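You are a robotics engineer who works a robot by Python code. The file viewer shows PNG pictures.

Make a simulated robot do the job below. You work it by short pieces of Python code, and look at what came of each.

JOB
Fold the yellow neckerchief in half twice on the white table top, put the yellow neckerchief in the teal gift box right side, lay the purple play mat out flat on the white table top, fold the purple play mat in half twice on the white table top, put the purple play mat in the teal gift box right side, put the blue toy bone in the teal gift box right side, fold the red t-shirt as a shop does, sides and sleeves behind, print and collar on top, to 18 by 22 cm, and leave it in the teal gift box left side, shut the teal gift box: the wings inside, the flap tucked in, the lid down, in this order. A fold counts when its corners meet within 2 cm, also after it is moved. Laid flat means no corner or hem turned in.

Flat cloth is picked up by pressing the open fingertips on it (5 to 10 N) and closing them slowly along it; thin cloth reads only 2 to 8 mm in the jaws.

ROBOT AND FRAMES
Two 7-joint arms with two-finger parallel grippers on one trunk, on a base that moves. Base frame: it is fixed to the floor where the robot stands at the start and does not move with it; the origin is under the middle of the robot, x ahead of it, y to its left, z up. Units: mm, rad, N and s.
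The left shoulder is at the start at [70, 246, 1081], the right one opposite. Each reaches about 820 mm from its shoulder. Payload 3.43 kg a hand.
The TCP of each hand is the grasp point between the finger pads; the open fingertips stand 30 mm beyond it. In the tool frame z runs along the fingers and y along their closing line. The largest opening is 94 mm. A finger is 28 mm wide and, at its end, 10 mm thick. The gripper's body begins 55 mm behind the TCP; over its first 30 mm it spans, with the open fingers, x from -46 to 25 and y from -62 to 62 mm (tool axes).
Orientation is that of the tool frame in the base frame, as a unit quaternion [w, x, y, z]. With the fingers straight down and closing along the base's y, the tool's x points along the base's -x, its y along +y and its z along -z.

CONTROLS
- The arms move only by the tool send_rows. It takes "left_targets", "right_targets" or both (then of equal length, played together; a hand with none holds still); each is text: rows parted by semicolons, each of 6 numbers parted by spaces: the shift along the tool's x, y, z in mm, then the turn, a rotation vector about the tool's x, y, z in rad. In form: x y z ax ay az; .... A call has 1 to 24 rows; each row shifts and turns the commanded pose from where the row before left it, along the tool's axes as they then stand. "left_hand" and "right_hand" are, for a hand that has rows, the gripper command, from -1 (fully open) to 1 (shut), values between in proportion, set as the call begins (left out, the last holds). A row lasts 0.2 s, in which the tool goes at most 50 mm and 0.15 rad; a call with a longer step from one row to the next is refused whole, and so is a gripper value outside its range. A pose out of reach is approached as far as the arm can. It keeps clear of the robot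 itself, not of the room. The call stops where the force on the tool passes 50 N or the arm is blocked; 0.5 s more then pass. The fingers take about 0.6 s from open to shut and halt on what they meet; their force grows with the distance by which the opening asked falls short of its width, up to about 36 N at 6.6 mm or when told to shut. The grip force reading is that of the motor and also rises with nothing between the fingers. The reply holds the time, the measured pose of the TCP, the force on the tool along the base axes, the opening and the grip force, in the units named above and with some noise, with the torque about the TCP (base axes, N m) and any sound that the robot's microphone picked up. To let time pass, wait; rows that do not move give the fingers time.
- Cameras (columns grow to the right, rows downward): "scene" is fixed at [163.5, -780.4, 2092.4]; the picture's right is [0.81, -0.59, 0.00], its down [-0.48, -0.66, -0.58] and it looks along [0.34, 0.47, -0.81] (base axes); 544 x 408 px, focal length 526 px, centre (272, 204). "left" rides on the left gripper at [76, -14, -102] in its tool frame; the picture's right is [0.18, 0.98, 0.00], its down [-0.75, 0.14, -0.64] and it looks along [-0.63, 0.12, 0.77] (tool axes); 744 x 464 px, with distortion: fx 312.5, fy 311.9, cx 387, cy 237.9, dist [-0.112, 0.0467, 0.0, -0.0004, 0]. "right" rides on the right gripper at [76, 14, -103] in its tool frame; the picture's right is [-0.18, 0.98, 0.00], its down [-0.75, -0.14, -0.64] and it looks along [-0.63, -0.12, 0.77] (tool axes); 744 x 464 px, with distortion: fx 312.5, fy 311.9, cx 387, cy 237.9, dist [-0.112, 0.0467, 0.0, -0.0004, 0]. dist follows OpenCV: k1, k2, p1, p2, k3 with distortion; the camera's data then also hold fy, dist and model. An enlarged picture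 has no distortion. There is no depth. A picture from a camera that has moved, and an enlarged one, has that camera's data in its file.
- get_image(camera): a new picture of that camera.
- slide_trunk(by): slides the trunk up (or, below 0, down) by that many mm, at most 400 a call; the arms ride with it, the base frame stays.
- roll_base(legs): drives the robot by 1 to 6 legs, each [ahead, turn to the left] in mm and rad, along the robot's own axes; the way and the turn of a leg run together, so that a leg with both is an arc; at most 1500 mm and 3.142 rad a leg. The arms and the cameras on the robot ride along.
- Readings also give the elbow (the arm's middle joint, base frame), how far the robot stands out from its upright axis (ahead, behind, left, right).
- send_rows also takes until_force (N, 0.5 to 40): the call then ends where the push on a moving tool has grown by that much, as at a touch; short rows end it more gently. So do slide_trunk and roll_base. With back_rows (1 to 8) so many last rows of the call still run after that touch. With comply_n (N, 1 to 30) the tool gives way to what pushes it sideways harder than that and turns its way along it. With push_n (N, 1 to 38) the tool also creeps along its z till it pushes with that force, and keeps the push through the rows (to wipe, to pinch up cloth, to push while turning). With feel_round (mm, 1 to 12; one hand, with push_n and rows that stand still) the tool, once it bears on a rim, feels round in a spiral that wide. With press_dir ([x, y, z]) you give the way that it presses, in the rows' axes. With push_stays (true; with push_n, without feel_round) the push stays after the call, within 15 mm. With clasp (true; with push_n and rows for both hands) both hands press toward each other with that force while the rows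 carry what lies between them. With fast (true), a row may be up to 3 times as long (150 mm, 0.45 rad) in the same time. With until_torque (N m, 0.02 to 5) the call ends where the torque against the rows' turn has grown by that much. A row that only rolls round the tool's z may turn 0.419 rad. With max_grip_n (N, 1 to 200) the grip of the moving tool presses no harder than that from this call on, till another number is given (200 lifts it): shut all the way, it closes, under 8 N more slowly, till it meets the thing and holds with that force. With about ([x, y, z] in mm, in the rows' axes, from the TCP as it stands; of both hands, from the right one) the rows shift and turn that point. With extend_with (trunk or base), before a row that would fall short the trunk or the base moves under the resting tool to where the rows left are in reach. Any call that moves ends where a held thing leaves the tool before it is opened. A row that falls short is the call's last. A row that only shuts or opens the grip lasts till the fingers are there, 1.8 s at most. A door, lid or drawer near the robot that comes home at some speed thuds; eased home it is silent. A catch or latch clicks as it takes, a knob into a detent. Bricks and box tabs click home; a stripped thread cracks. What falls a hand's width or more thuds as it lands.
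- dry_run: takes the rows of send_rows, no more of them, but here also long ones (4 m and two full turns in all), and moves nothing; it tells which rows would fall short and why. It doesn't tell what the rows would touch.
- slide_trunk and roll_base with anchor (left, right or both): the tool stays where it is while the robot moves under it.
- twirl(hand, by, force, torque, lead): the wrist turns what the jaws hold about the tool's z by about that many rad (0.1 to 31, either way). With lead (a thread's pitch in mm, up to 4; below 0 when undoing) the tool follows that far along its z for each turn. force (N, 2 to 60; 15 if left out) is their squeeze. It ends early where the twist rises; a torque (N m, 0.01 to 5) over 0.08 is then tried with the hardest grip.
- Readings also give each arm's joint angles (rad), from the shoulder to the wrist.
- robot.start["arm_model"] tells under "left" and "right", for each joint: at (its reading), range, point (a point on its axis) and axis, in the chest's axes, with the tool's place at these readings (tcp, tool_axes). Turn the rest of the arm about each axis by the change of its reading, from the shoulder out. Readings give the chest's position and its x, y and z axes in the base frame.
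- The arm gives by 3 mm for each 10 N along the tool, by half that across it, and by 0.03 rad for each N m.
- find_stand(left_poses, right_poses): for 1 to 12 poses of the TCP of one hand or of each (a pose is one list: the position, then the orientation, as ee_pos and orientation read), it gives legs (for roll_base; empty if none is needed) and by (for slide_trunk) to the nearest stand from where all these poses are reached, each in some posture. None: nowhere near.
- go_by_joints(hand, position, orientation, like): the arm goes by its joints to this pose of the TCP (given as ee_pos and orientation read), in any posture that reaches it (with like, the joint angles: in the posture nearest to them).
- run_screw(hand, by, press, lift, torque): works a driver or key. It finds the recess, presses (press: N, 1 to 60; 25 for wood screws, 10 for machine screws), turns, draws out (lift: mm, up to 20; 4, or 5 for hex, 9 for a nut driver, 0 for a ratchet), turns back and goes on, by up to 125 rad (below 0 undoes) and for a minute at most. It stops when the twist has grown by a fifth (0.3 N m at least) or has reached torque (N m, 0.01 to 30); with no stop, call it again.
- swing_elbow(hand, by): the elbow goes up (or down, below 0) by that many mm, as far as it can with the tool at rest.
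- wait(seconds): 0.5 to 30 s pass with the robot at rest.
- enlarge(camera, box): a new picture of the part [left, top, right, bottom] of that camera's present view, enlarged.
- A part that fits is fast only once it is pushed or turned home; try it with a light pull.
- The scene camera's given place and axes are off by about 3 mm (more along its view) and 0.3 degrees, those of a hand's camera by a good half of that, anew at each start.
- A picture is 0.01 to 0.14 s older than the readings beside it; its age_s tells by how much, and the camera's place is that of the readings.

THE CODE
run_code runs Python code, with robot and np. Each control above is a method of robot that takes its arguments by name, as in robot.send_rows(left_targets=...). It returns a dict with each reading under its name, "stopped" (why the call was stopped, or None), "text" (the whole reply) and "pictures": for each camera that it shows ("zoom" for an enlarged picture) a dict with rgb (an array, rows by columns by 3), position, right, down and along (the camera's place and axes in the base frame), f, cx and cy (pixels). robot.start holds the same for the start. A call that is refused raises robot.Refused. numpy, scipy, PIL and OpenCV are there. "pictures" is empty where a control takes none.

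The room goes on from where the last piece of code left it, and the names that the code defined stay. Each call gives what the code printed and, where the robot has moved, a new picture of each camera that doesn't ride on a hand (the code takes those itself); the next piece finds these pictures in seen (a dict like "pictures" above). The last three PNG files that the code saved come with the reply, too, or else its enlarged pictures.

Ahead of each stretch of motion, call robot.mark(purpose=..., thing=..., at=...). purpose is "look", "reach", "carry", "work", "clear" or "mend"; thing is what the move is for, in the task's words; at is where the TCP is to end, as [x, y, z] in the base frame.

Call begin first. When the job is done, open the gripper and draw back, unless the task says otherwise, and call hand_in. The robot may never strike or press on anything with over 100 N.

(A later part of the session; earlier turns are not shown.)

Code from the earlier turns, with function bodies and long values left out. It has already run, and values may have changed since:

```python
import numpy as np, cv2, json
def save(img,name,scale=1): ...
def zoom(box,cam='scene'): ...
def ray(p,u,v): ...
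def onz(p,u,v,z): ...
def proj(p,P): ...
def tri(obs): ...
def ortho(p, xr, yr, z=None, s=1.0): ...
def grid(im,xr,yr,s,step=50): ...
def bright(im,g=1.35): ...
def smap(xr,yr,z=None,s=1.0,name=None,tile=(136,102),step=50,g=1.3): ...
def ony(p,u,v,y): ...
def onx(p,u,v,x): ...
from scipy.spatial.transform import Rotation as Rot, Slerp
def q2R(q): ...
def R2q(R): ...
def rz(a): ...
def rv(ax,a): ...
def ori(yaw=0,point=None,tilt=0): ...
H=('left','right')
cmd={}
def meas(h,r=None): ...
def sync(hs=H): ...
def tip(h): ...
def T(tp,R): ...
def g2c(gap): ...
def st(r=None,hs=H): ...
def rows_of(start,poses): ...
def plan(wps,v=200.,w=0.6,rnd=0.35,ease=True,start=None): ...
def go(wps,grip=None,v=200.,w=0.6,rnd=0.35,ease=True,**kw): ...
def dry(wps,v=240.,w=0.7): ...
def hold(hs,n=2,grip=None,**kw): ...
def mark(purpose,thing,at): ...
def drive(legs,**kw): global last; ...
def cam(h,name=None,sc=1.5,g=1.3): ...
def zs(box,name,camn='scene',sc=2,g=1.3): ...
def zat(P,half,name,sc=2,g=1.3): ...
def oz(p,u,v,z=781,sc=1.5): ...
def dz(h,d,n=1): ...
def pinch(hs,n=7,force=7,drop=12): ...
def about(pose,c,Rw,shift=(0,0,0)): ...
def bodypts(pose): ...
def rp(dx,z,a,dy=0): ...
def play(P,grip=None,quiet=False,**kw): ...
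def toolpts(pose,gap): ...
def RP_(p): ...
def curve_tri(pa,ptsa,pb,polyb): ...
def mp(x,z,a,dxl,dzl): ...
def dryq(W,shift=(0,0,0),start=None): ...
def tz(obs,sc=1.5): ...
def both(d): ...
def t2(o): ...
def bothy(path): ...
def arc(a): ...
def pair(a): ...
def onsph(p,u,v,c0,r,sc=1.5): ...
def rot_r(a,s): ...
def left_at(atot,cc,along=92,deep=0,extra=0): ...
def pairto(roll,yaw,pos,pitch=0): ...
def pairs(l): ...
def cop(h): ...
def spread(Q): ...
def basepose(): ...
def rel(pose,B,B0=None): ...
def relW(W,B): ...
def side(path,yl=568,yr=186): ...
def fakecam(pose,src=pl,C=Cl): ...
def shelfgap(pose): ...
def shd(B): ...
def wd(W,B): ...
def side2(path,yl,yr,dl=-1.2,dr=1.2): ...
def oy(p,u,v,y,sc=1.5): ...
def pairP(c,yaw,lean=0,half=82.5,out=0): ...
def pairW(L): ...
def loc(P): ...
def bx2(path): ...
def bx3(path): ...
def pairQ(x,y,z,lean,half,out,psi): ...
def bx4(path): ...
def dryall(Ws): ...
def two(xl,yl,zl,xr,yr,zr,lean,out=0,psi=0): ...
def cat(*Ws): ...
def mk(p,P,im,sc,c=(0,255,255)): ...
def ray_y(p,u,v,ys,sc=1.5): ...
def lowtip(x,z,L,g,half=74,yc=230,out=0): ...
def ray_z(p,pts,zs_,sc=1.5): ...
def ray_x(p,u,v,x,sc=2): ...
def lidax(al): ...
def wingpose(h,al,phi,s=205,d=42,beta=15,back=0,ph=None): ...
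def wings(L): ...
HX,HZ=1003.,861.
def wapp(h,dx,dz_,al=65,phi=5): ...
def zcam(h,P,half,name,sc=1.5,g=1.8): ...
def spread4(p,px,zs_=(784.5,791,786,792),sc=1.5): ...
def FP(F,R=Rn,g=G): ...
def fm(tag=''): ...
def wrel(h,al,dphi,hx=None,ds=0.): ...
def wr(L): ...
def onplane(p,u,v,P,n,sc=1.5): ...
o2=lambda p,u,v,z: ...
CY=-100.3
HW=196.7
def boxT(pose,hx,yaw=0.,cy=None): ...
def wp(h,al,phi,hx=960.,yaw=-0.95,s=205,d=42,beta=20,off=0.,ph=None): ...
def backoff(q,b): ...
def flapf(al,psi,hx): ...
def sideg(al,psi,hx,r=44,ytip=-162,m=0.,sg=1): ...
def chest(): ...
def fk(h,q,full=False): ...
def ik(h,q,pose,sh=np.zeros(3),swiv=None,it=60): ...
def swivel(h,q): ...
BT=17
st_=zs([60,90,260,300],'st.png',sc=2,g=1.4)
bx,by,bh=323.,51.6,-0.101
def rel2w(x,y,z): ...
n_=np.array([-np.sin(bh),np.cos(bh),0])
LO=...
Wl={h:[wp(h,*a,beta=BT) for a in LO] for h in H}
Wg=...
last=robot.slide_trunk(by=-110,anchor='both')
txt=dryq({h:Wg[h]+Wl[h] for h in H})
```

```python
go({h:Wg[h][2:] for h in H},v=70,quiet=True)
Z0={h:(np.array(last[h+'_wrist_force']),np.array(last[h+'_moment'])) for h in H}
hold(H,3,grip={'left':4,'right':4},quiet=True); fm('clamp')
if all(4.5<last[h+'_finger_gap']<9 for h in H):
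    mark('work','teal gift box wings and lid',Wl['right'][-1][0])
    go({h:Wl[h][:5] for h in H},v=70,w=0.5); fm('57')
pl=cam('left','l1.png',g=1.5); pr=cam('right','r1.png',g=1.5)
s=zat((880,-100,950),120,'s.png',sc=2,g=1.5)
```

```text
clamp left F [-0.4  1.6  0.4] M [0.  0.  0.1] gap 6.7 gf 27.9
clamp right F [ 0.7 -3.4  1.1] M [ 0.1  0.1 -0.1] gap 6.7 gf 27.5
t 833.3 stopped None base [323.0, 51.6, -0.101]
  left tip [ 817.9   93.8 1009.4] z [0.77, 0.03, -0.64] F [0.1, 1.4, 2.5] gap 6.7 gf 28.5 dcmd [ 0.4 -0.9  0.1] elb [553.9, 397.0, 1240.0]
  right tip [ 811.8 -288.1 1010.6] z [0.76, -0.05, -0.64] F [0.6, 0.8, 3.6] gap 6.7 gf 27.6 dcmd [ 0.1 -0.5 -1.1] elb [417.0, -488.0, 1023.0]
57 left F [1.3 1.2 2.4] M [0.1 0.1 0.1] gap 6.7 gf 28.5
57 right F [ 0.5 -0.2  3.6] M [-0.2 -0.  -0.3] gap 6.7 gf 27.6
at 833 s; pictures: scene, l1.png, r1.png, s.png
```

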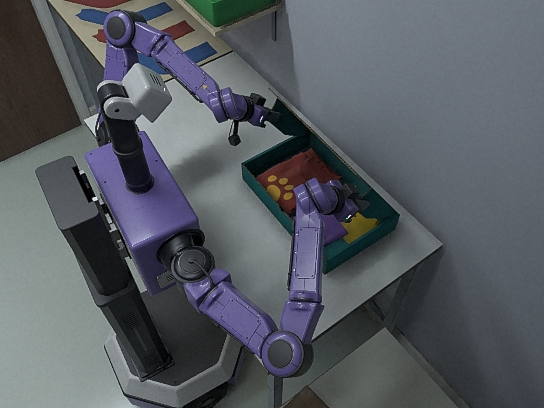

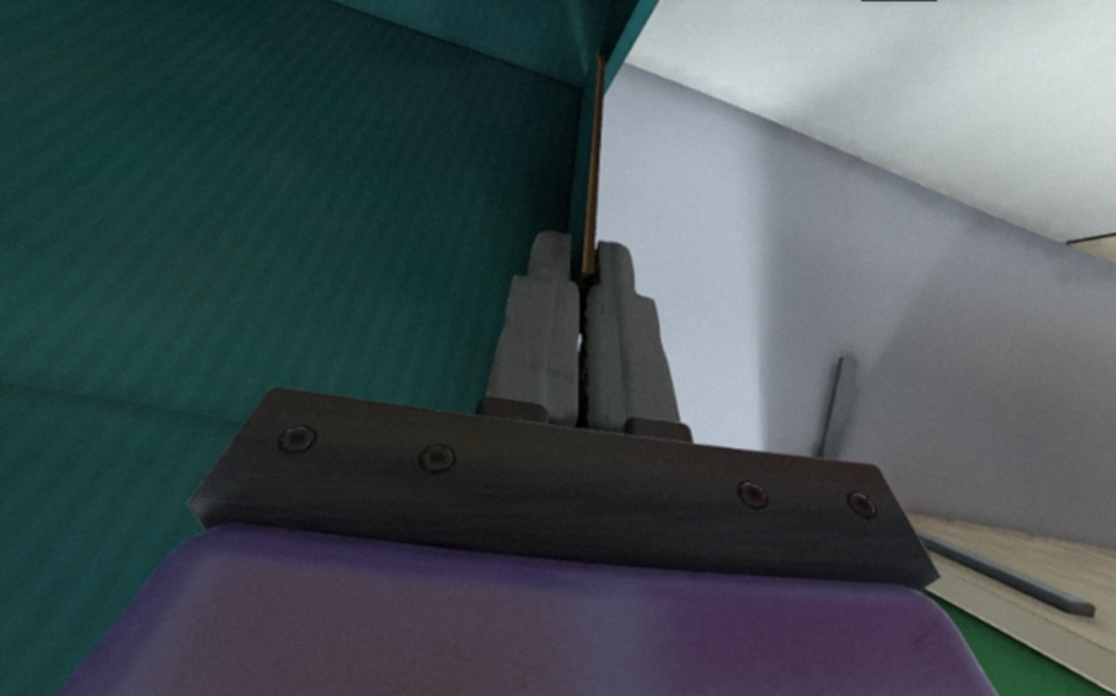

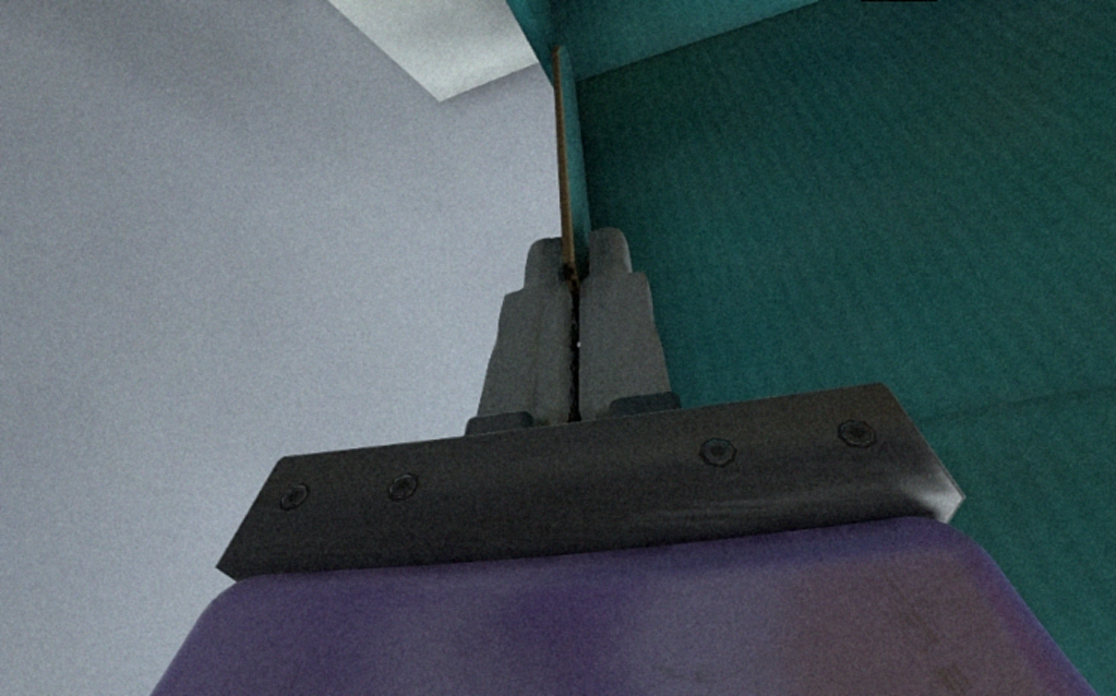

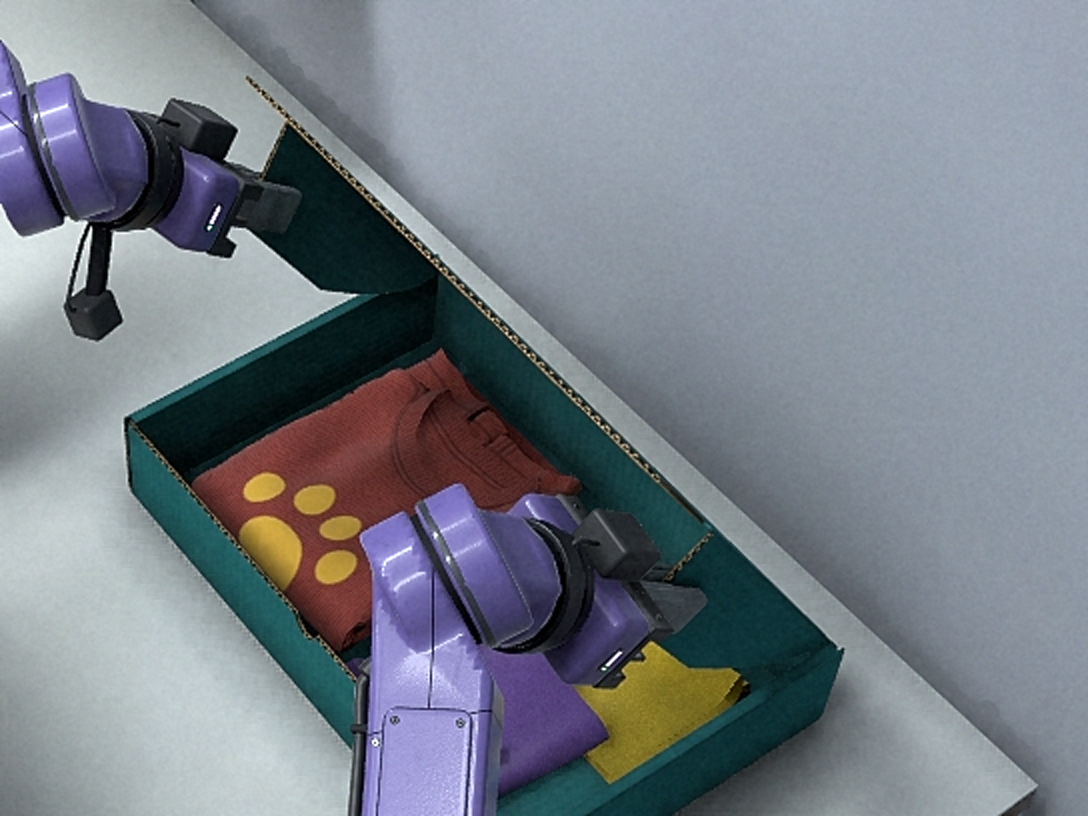

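```python
W={h:Wl[h][5:9] for h in H}
txt=dryq({h:Wl[h][5:] for h in H}); print(txt)
if 'every row' in txt:
    go(W,v=55,w=0.4); fm('31')
    print(last['right_joint angles'],last['chest position'])
pl=cam('left','l1.png',g=1.5); pr=cam('right','r1.png',g=1.5)
s=zat((900,-100,880),120,'s.png',sc=2,g=1.5)
```

```text
every row is in reach
t 836.2 stopped None base [323.0, 51.6, -0.101]
  left tip [840.3  91.  930. ] z [0.97, 0.04, -0.25] F [-0.5, 0.9, 4.0] gap 6.7 gf 28.9 dcmd [ 0.5 -0.5  0.8] elb [634.0, 346.0, 1192.0]
  right tip [ 839.4 -290.4  932. ] z [0.97, -0.03, -0.24] F [-2.2, 1.0, 5.2] gap 6.7 gf 27.5 dcmd [ 1.5 -0.5 -1. ] elb [365.0, -493.0, 1005.0]
31 left F [0.7 0.7 3.9] M [-0.1  0.8  0.2] gap 6.7 gf 28.9
31 right F [-2.3  0.   5.2] M [-0.   0.  -0.5] gap 6.7 gf 27.5
[1.309, 1.574, 1.749, 2.44, -2.667, -0.944, 1.787] [321.6, 50.3, 1007.4]
at 836 s; pictures: scene, l1.png, r1.png, s.png
```

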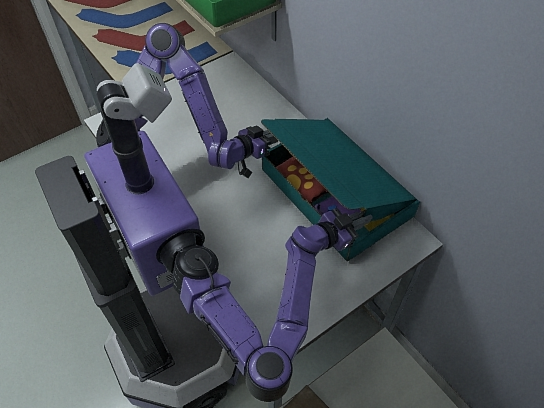

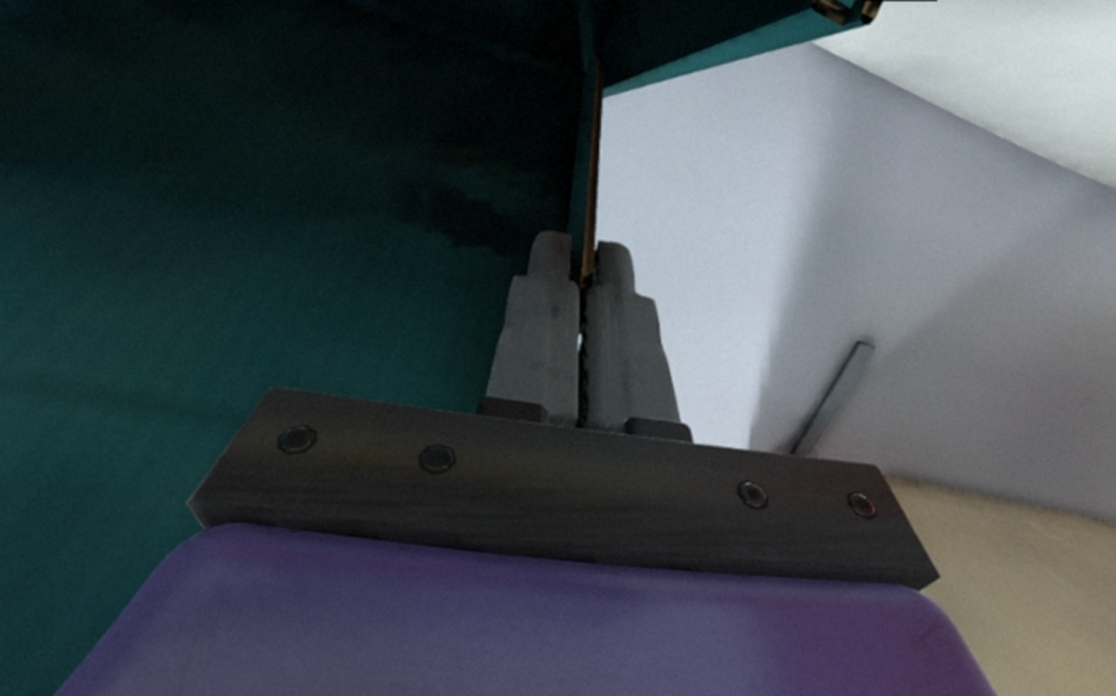

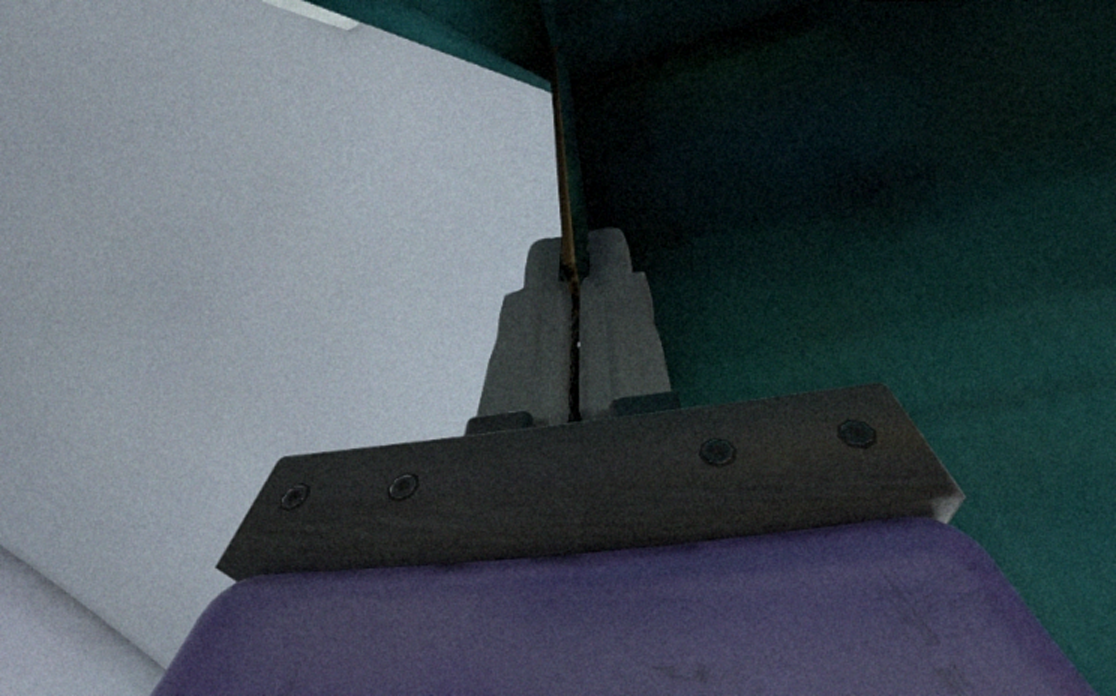

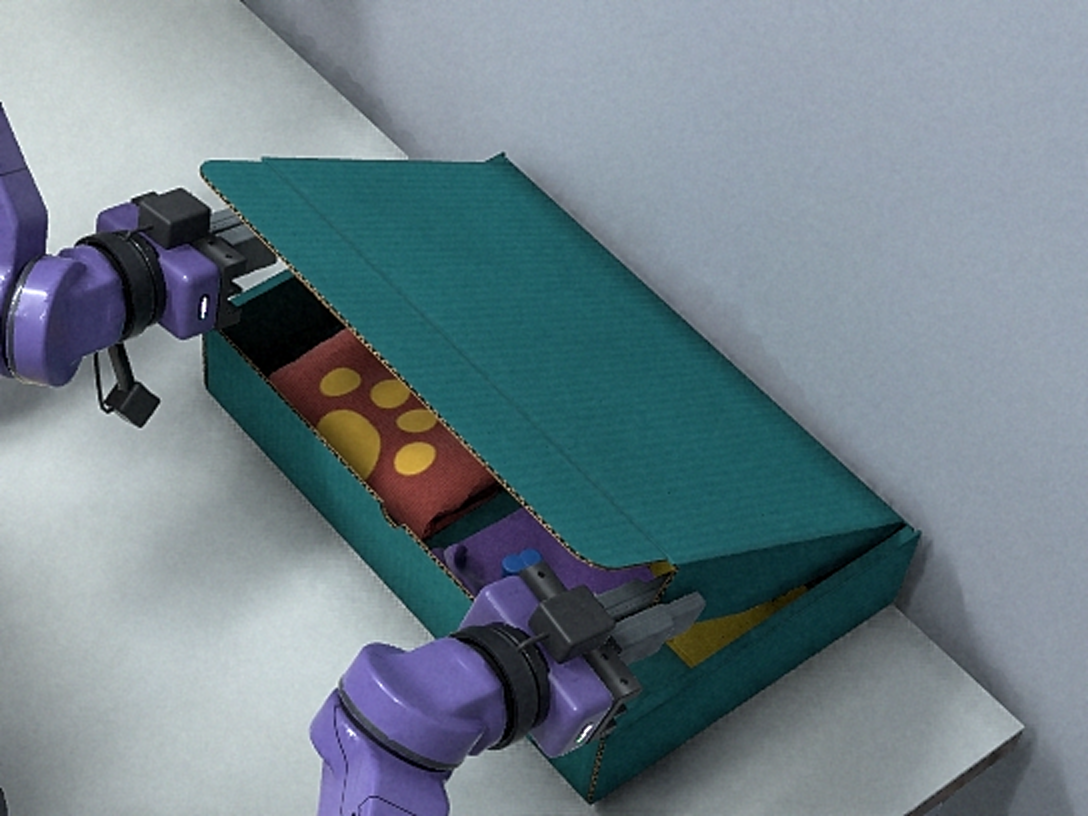

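```python
print('BR',o2(s,919,533,858),'BL',o2(s,504,153,858),'FR bottom',o2(s,592,803,780),'FL bottom',o2(s,206,386,780))
print('crease L',ray_y(s,263,158,[100],2),'R',ray_y(s,677,568,[-294],2))
W={h:[wp(h,29,97.5,hx,0,205,beta=BT) for hx in (1044,1048,1052,1056,1060)] for h in H}
print(dryq(W))
play(W,until_force=4); fm('wall')
for h in H: print(h,'hx',(1046+cmd[h][0][0]-wp(h,29,97.5,1046,0,205,beta=BT)[0][0]).round(1))
s=zat((900,-100,880),120,'s.png',sc=2,g=1.5)
s2=zat((1040,-305,840),20,'s2.png',sc=2,g=1.8)
```

```text
BR [1039.2 -305.4  858. ] BL [1041.7  113.9  858. ] FR bottom [ 776.4 -304.1  780. ] FL bottom [776.9 116.  780. ]
crease L [[814.4, 100.0, 997.8]] R [[815.8, -294.0, 992.1]]
every row is in reach
t 838.0 stopped stopped in row 5 (left hand): the force on the tool changed by as much as was asked; the commanded pose now lies on the row's line, as far along as the tool got base [323.0, 51.6, -0.101]
  left tip [854.1  91.4 923.1] z [0.98, 0.04, -0.22] F [-2.9, -0.2, 4.3] gap 6.7 gf 28.0 dcmd [0. 0. 0.] elb [657.0, 363.0, 1154.0]
  right tip [ 854.2 -291.   925.2] z [0.98, -0.03, -0.21] F [-0.5, 0.6, 4.8] gap 6.7 gf 27.3 dcmd [0. 0. 0.] elb [378.0, -493.0, 1000.0]
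wall left F [-1.7 -0.4  4.2] M [0.  0.6 0.3] gap 6.7 gf 28.0
wall right F [-0.6 -0.4  4.8] M [ 0.1  0.1 -0.5] gap 6.7 gf 27.3
left hx 1053.6
right hx 1053.7
at 838 s; pictures: scene, s.png, s2.png
```

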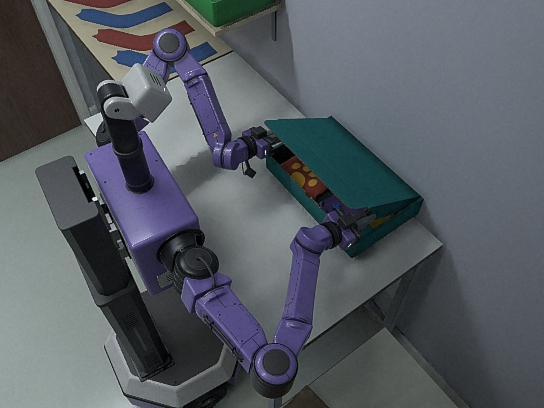

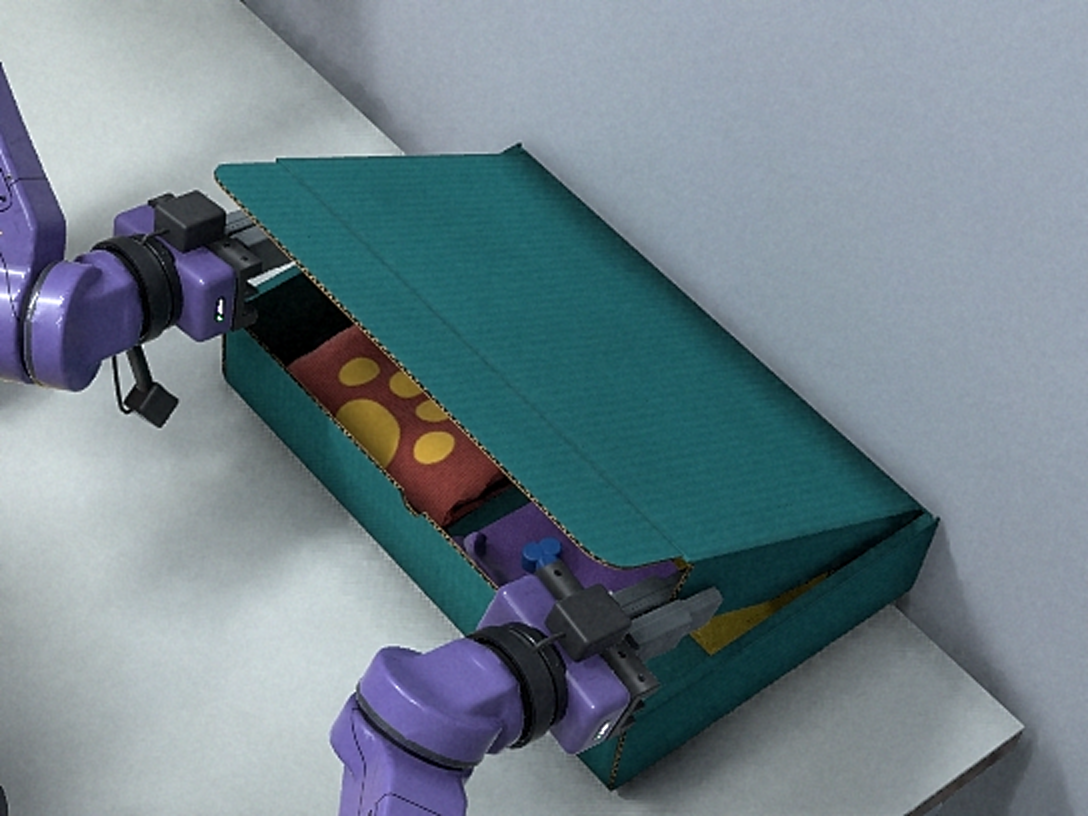

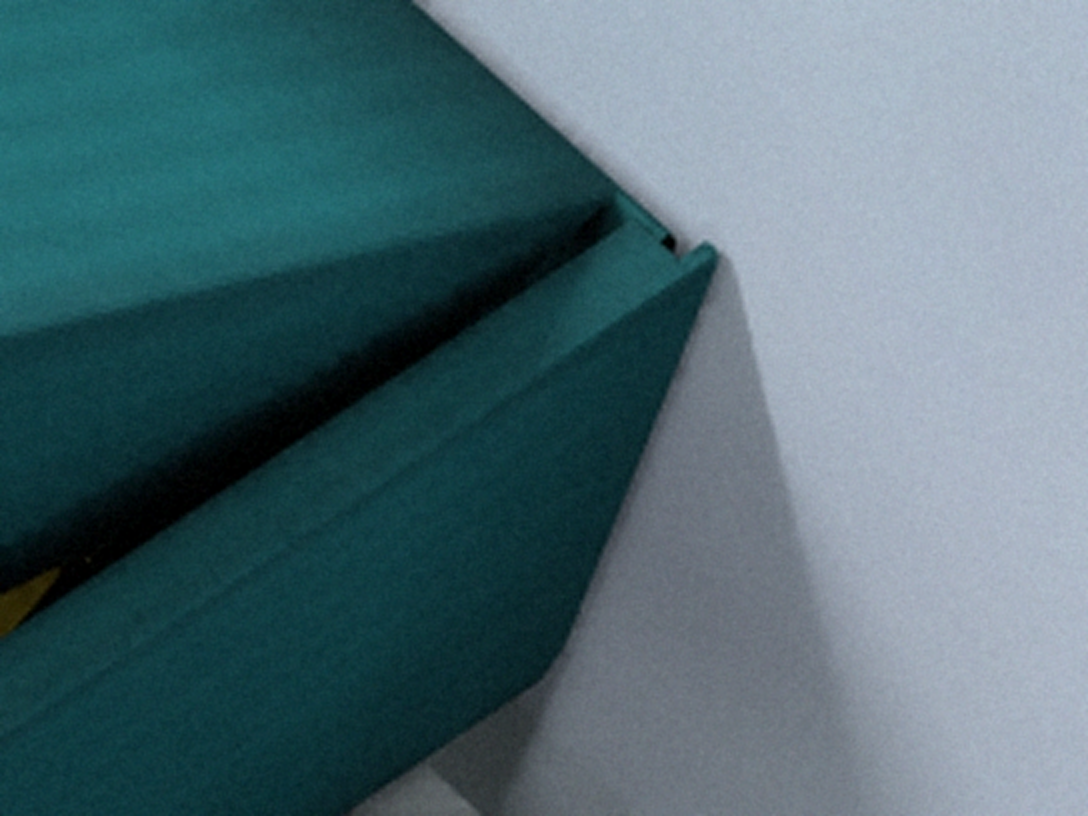

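```python
HXW=1053.3
sf=zat((800,-280,1000),24,'sf.png',sc=2,g=1.7)
sg_=zat((800,85,1000),24,'sg.png',sc=2,g=1.7)
def tboxes(gap,h):
    sy=14 if h=='right' else -14
    Bx=[((-14,14),(s*(gap/2),s*(gap/2+10)),(12,30)) for s in(1,-1)]+[((-15,15),(s*(gap/2-2.5),s*(gap/2+15)),(-55,12)) for s in(1,-1)]
    Bx+=[((-20,25),(-62,62),(-85,-55)),((-46,25),(-35,35),(-85,-55)),((-36,36),(-48,48),(-135,-85)),((-68,-25),(-25,25),(-135,-80)),((58,98),(sy-22,sy+22),(-125,-85)),((-50,50),(-50,50),(-240,-135))]
    return [(np.array([min(a) for a in b]),np.array([max(a) for a in b])) for b in Bx]
def boxpts(al,psi,hx=HXW,phi=89,parts=('lid','flap','wings','walls')):
    es,en=lidax(al); c0=np.array([hx,CY,HZ]); ey=np.array([0,1.,0]); D={}
    D['lid']=[c0+s*es+y*ey for s in np.arange(0,259,6) for y in np.linspace(-198,198,67)]
    c,rr,mm=flapf(al,psi,hx); D['flap']=[c+r*rr+y*ey for r in np.arange(0,73,4) for y in np.linspace(-192,192,97)]
    w=lambda sg:np.cos(np.radians(phi))*sg*ey+np.sin(np.radians(phi))*en
    D['wings']=[c0+sg*HW*ey+s*es+d*w(sg) for sg in(1,-1) for d in np.arange(0,69,4) for s in np.arange(255-0.38*d,116,-4)]
    D['walls']=[np.array([hx-262,CY+y,z]) for y in np.linspace(-210,210,85) for z in np.arange(780,859,6)]+[np.array([x,CY+y,z]) for y in(-210,-199,199,210) for x in np.arange(hx-262,hx,5) for z in(780,820,858)]
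    return {k:np.array(D[k]) for k in parts}
def clear_(h,pose,gap,D,sel=None):
    p,R=pose; out={}
    bs=tboxes(gap,h); bs=bs if sel is None else [bs[i] for i in sel]
    for k,X in D.items():
        L=(X-p)@R; out[k]=int(round(min(np.linalg.norm(np.maximum(np.maximum(lo-L,L-hi),0),axis=1).min() for lo,hi in bs)))
    out['table']=int(min((p+np.array([[a,b,c] for a in(lo[0],hi[0]) for b in(lo[1],hi[1]) for c in(lo[2],hi[2])])@R.T)[:,2].min() for lo,hi in bs)-780)
    return out
print(clear_('right',cmd['right'],7,boxpts(29,8)))
```

```text
{'lid': 25, 'flap': 0, 'wings': 0, 'walls': 52, 'table': 73}
at 838 s; pictures: sf.png, sg.png
```

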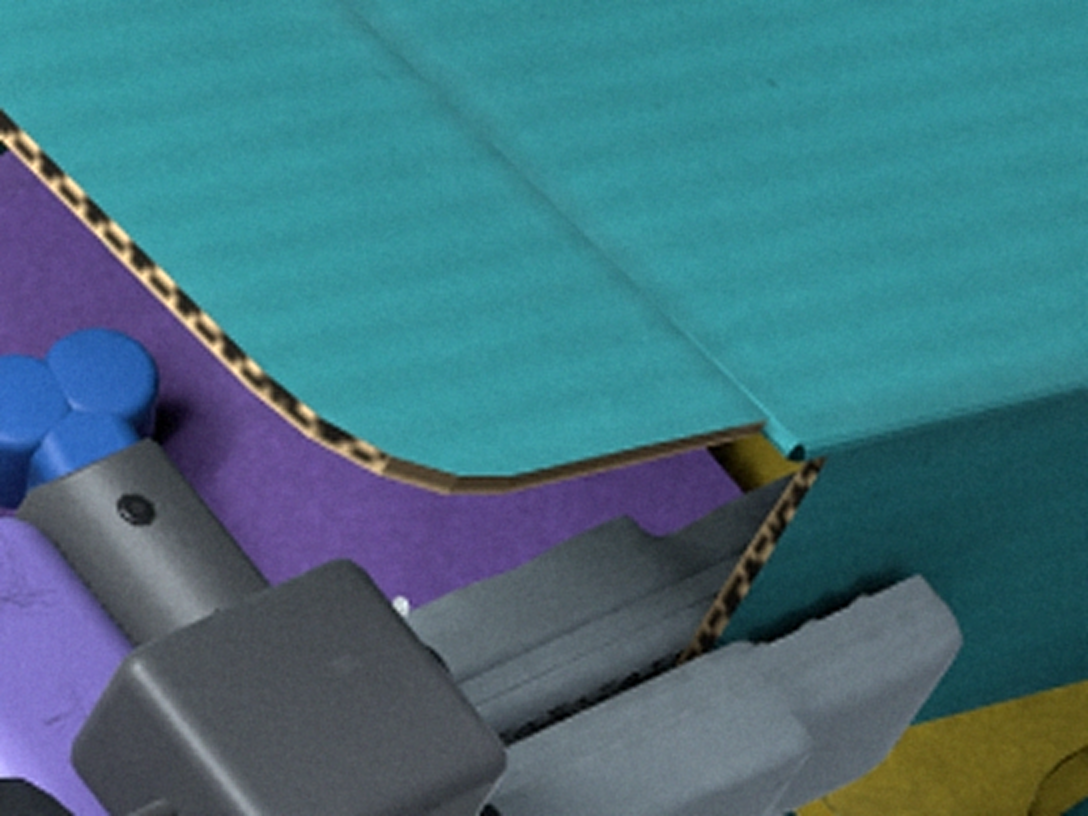

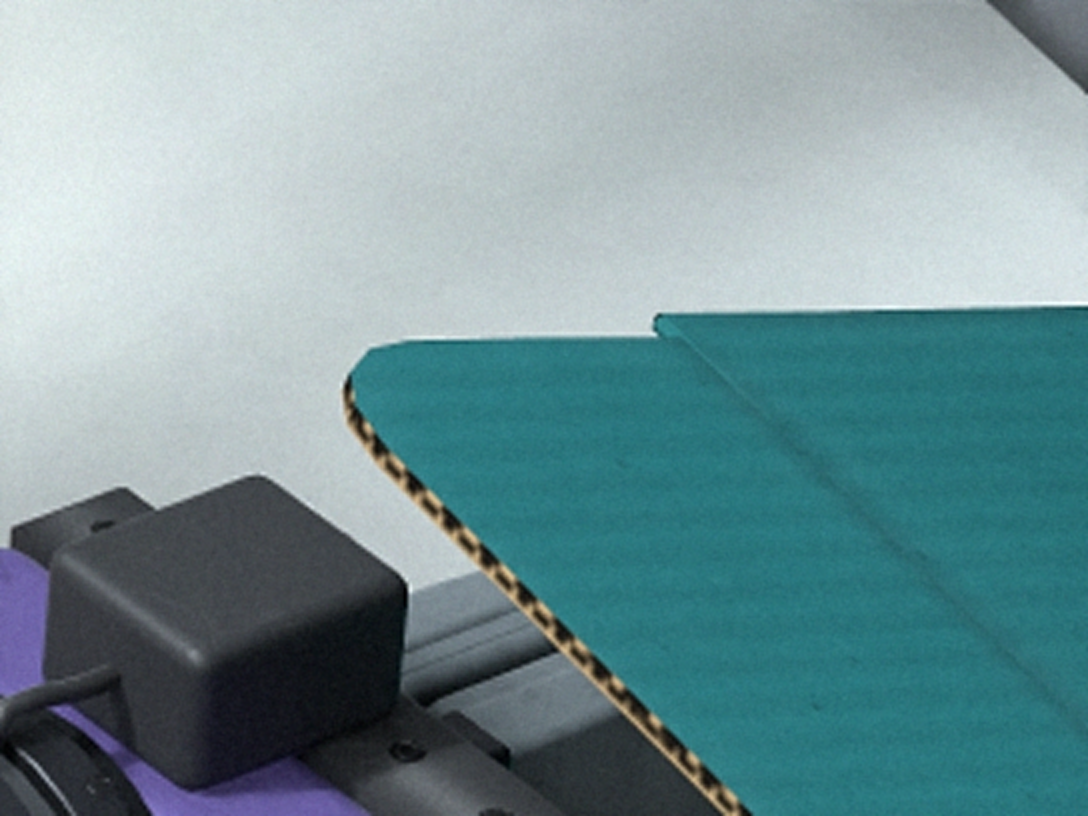

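```python
for al in (28.5,29,29.5,30):
    c=flapf(al,0,HXW)[0]; print(al,c.round(1),'R',oz(sf,797,454,c[2],2).round(1),'L',oz(sg_,660,322,c[2],2).round(1))
for psi in (0,3,6,9):
    c,rr,mm=flapf(29.5,psi,HXW); c=c+np.array([1,0,0])
    out=[]
    for p_,uv in ((sf,(762,424)),(sf,(528,470)),(sf,(455,476)),(sf,(388,456)),(sf,(320,414)),(sf,(0,110)),(sg_,(660,337)),(sg_,(410,340)),(sg_,(368,349)),(sg_,(350,378)),(sg_,(745,808))):
        q=onplane(p_,*uv,c+1.5*mm,mm,2); out.append((round((q-c)@rr,1),round(q[1]-4,1)))
    print(psi,np.array(out).tolist())
```

```text
28.5 [ 826.6 -100.3  984.1] R [ 829.2 -292.2  984.1] L [829.1 104.1 984.1]
29 [ 827.6 -100.3  986.1] R [ 828.  -293.   986.1] L [827.9 102.5 986.1]
29.5 [ 828.7 -100.3  988. ] R [ 826.8 -293.9  988. ] L [826.7 100.9 988. ]
30 [ 829.9 -100.3  990. ] R [ 825.6 -294.8  990. ] L [825.6  99.4 990. ]
0 [[8.4, -294.9], [52.2, -293.9], [64.2, -292.5], [71.3, -287.7], [75.2, -279.9], [77.7, -227.7], [10.7, 89.5], [55.4, 90.1], [64.2, 88.4], [72.3, 82.4], [78.0, -6.6]]
3 [[7.7, -294.5], [48.0, -291.9], [59.0, -290.1], [65.6, -285.0], [69.2, -277.0], [71.5, -224.4], [9.7, 90.2], [50.9, 93.7], [59.0, 92.6], [66.5, 87.1], [71.8, -2.0]]
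6 [[7.0, -294.3], [44.4, -290.3], [54.8, -288.0], [60.9, -282.7], [64.2, -274.5], [66.4, -221.6], [8.9, 90.8], [47.2, 96.9], [54.7, 96.3], [61.7, 91.2], [66.7, 2.0]]
9 [[6.5, -294.1], [41.5, -288.8], [51.2, -286.2], [56.9, -280.7], [60.1, -272.4], [62.1, -219.1], [8.2, 91.3], [44.0, 99.6], [51.2, 99.4], [57.7, 94.8], [62.3, 5.4]]
at 838 s; pictures: none, as the robot has not moved
```

```python
R0=cmd['right'][1]; t0=tip('right')
def slerp(Ra,Rb,f): return Ra@Rot.from_rotvec(f*Rot.from_matrix(Ra.T@Rb).as_rotvec()).as_matrix()
D29=boxpts(29,1)
for sg in (1,-1):
    pre=sideg(29,1,HXW,r=42,ytip=-212,sg=sg); R2=rz(17)@R0
    Wx=[T(t0+np.array([-20,-9,-2]),rz(6)@R0),T(t0+np.array([-48,-20,-6]),R2),T((792,-345,935),slerp(R2,pre[1],0.25)),T((785,-345,985),slerp(R2,pre[1],0.65)),pre]
    Wi=[sideg(29,1,HXW,r=42,ytip=-159,sg=sg)]
    Wr_=[sideg(al,ps,HXW,r=42,ytip=-159,sg=sg) for al,ps in ((27,18),(25,36),(23.5,54),(22,72))]
    P_=plan({'right':Wx},v=90,w=0.7)['right']
    print(sg,len(P_),dryq({'right':Wx+Wi+Wr_})[:250])
    print([list(clear_('right',q,32,D29).values()) for q in P_])
    print([list(clear_('right',q,7,boxpts(al,ps)).values()) for q,(al,ps) in zip(Wr_,((27,18),(25,36),(23.5,54),(22,72)))])
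    globals()['PL%d'%(sg+1)]=(Wx,Wi,Wr_)
```

```text
1 18 right hand would fall short: row 10 (row 10: joint 3, 7 at its end (1 is at the shoulder); short by 17.0 mm and 0.314 rad; another posture of the arm reaches the last pose; with extend_with the robot looks for a place from which the rows are in reach
[[28, 10, 8, 51, 72], [38, 26, 10, 50, 71], [48, 40, 8, 49, 69], [55, 53, 18, 51, 66], [56, 57, 28, 54, 62], [60, 60, 37, 57, 58], [64, 63, 45, 62, 56], [65, 63, 51, 69, 55], [65, 59, 54, 77, 58], [63, 56, 56, 85, 63], [63, 54, 58, 92, 70], [61, 51, 59, 99, 79], [56, 48, 58, 104, 88], [49, 44, 52, 107, 99], [42, 38, 45, 109, 111], [37, 33, 40, 111, 124], [35, 28, 38, 114, 139], [35, 26, 38, 115, 148]]
[[27, 1, 30, 70, 139], [27, 1, 24, 55, 117], [27, 1, 15, 40, 94], [27, 1, 6, 36, 75]]
-1 20 every row is in reach
[[28, 10, 8, 51, 72], [38, 26, 10, 50, 71], [48, 40, 8, 49, 69], [54, 47, 17, 50, 71], [51, 49, 23, 55, 84], [49, 50, 30, 61, 98], [50, 51, 38, 68, 113], [50, 50, 44, 74, 129], [49, 48, 47, 78, 138], [47, 46, 48, 83, 145], [47, 44, 50, 88, 153], [49, 42, 52, 95, 161], [51, 39, 54, 101, 169], [51, 36, 54, 107, 173], [50, 34, 53, 111, 175], [46, 31, 49, 112, 171], [42, 29, 45, 112, 168], [38, 26, 42, 113, 165], [36, 25, 39, 115, 162], [35, 26, 38, 115, 158]]
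[[27, 1, 30, 71, 140], [27, 1, 24, 55, 116], [27, 1, 15, 39, 94], [27, 1, 6, 35, 65]]
at 838 s; pictures: scene
```

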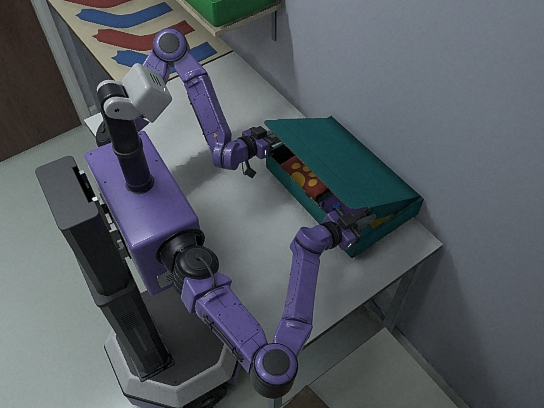

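```python
Wx,Wi,Wr_=PL0
mark('reach','teal gift box flap',Wi[0][0])
P_=plan({'right':Wx},v=90,w=0.7); P_['right']=[cmd['right']]*2+P_['right']
play(P_,grip={'right':32}); fm('right off')
print(last['right_joint angles'])
pr=cam('right','r1.png',g=1.5)
s=zat((900,-100,880),120,'s.png',sc=2,g=1.5)
```

```text
t 845.6 stopped None base [323.0, 51.6, -0.101]
  right tip [ 789.6 -312.3 1004.5] z [0.01, 1.0, -0.0] F [0.3, -0.9, -0.6] gap 31.7 gf 0.0 dcmd [1.2 0.  1.2] elb [459.0, -476.0, 1035.0]
right off left F [-0.8 -2.3  5.4] M [0.2 0.6 0.1] gap 7.0 gf 16.4
right off right F [ 0.2 -1.9 -0.6] M [0.2 0.1 0.1] gap 31.7 gf 0.0
[1.895, 1.227, 1.126, 1.283, 0.803, -2.016, 1.054]
at 846 s; pictures: scene, r1.png, s.png
```

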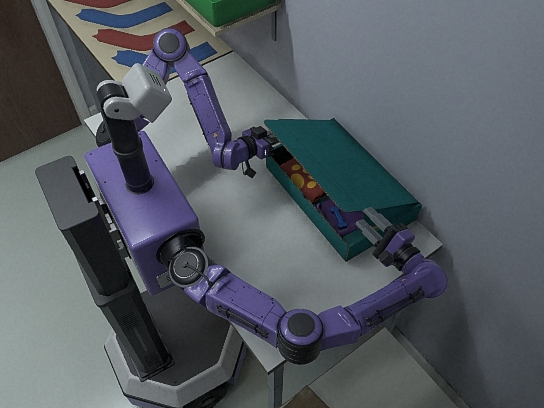

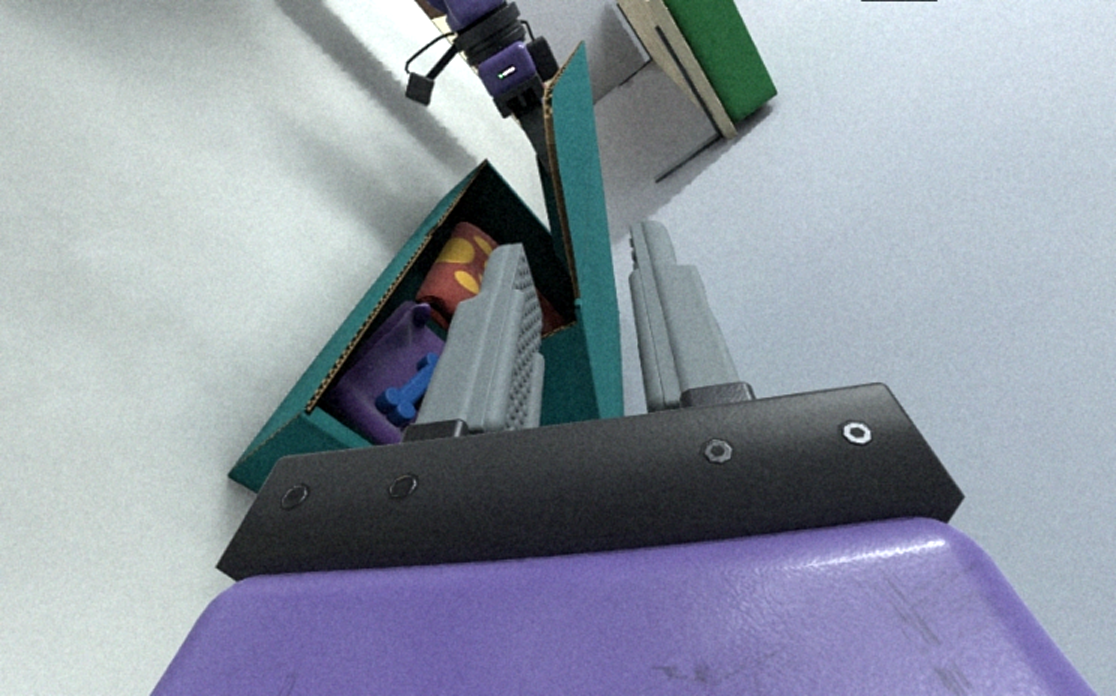

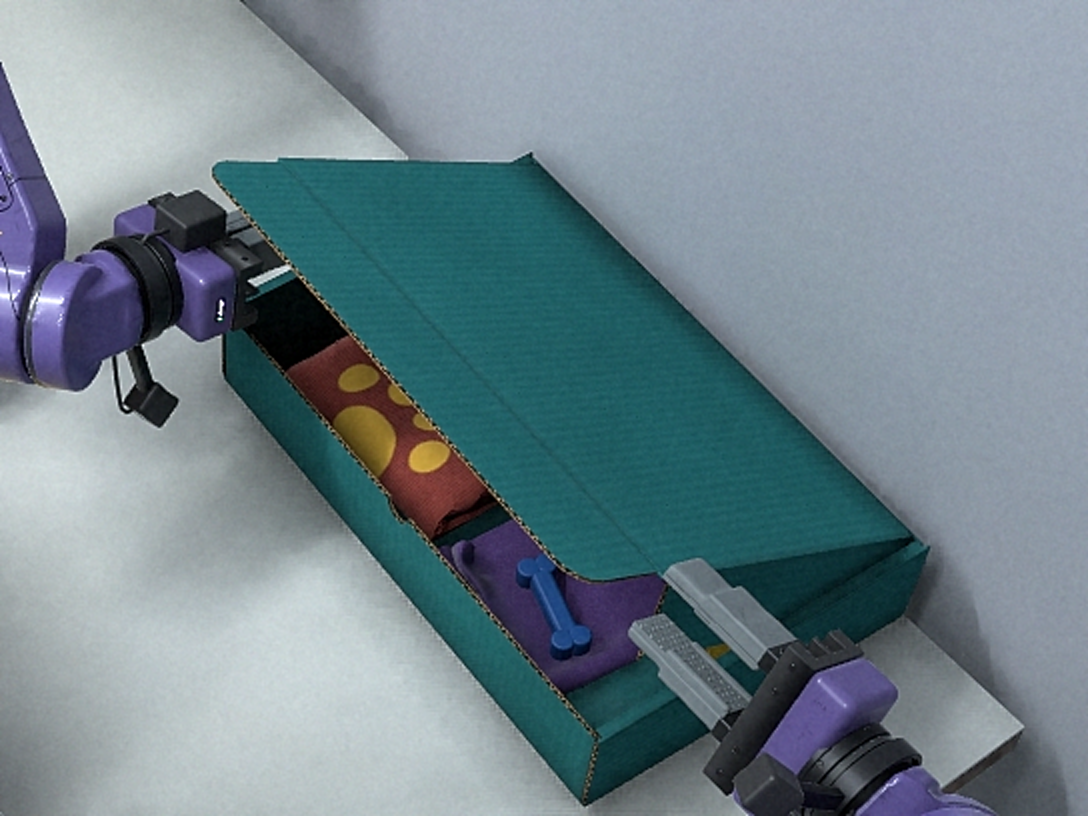

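```python
BR,BL,FRb,FLb=o2(s,929,548,858),o2(s,531,153,858),o2(s,586,805,780),o2(s,227,378,780)
print(BR,BL,FRb,FLb,'FR top',o2(s,597,737,858))
print('yaw',np.degrees(np.arctan2(BR[0]-BL[0],BL[1]-BR[1])).round(2),np.degrees(np.arctan2(FRb[0]-FLb[0],FLb[1]-FRb[1])).round(2))
print('crease L',o2(s,279,159,986))
sf=zat((800,-285,1000),24,'sf.png',sc=2,g=1.7)
zr=zs([340,10,440,240],'zr.png','right',sc=1.5,g=1.5)
```

```text
[1035.8 -317.6  858. ] [1057.5  102.4  858. ] [ 772.4 -302.9  780. ] [793.4 113.2 780. ] FR top [ 772.3 -299.6  858. ]
yaw -2.96 -2.89
crease L [829.3 102.7 986. ]
at 846 s; pictures: sf.png, zr.png
```

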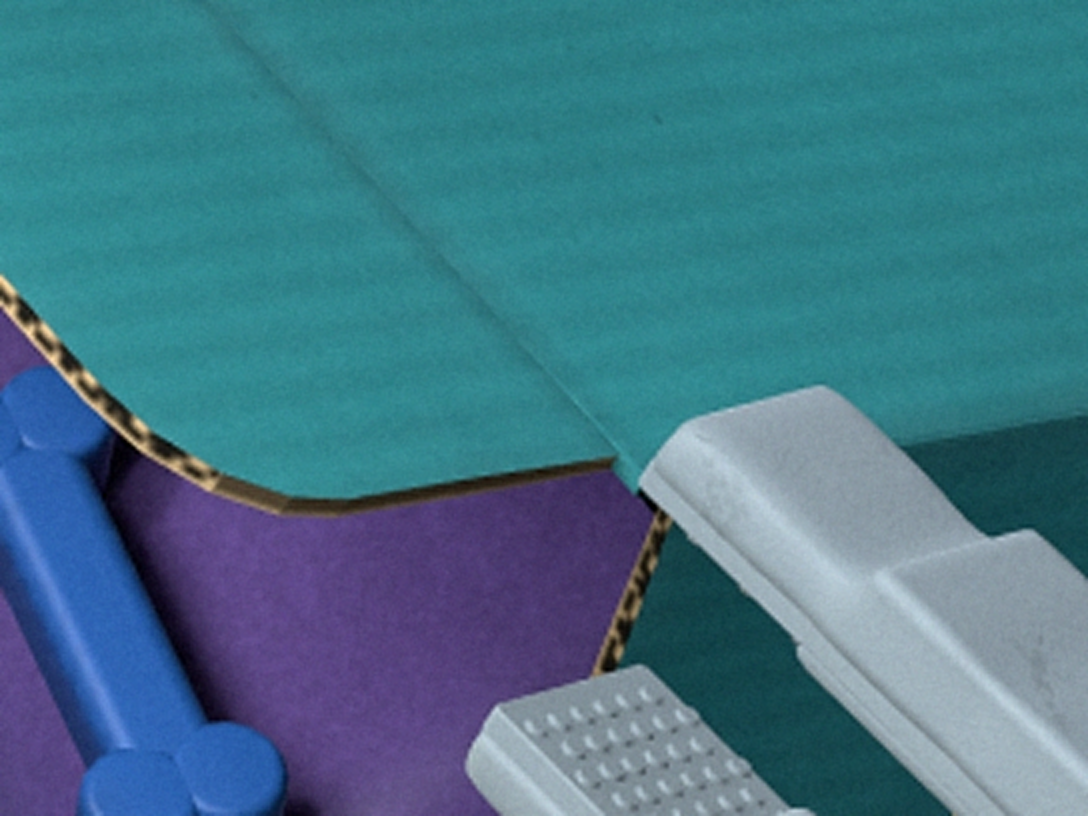

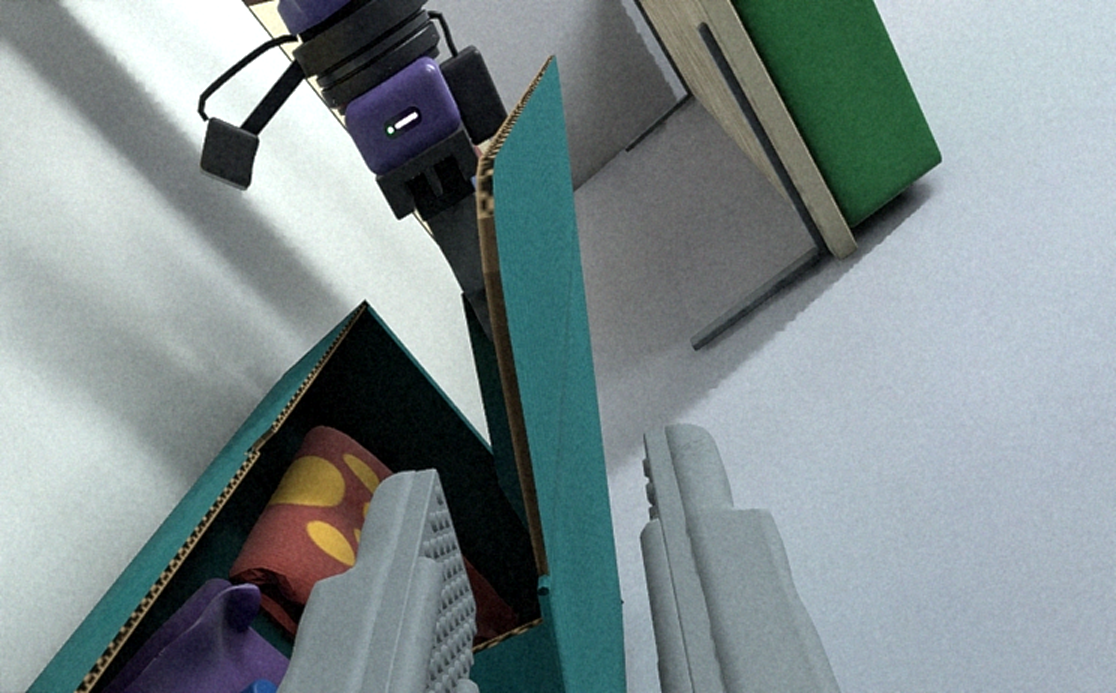

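```python
print('flap root',t2([(sf,615,463,2),(zr,544,577,1.5)]),'corner start',t2([(sf,360,503,2),(zr,491,272,1.5)]),'corner mid',t2([(sf,215,480,2),(zr,487,218,1.5)]),t2([(sf,287,503,2),(zr,487,218,1.5)]))
print('lid corner by hand',ray_y(zr,544,591,[-297,-299,-301]),'flap edge',ray_y(zr,491,272,[-291,-293,-295]),ray_y(zr,544,577,[-293,-295]))
print('FL top',ray_y(zr,365,302,[109]),'FR top',ray_y(pr,306,413,[-303,-305]))
print(zr['position'])
```

```text
flap root (array([ 806.8, -289.8,  990. ]), [0.7, 0.7]) corner start (array([ 758. , -292.1, 1022.1]), [2.7, 2.7]) corner mid (array([ 750.4, -280.3, 1023.1]), [0.5, 0.5]) (array([ 751. , -288.8, 1025.6]), [1.5, 1.5])
lid corner by hand [[806.4, -297.0, 991.1], [805.3, -299.0, 991.9], [804.3, -301.0, 992.8]] flap edge [[755.8, -291.0, 1020.6], [755.4, -293.0, 1021.1], [755.1, -295.0, 1021.5]] [[805.8, -293.0, 991.5], [804.8, -295.0, 992.3]]
FL top [[792.5, 109.0, 863.9]] FR top [[770.4, -303.0, 860.1], [769.8, -305.0, 862.9]]
[ 728.6 -444.5 1054. ]
at 846 s; pictures: none, as the robot has not moved
```

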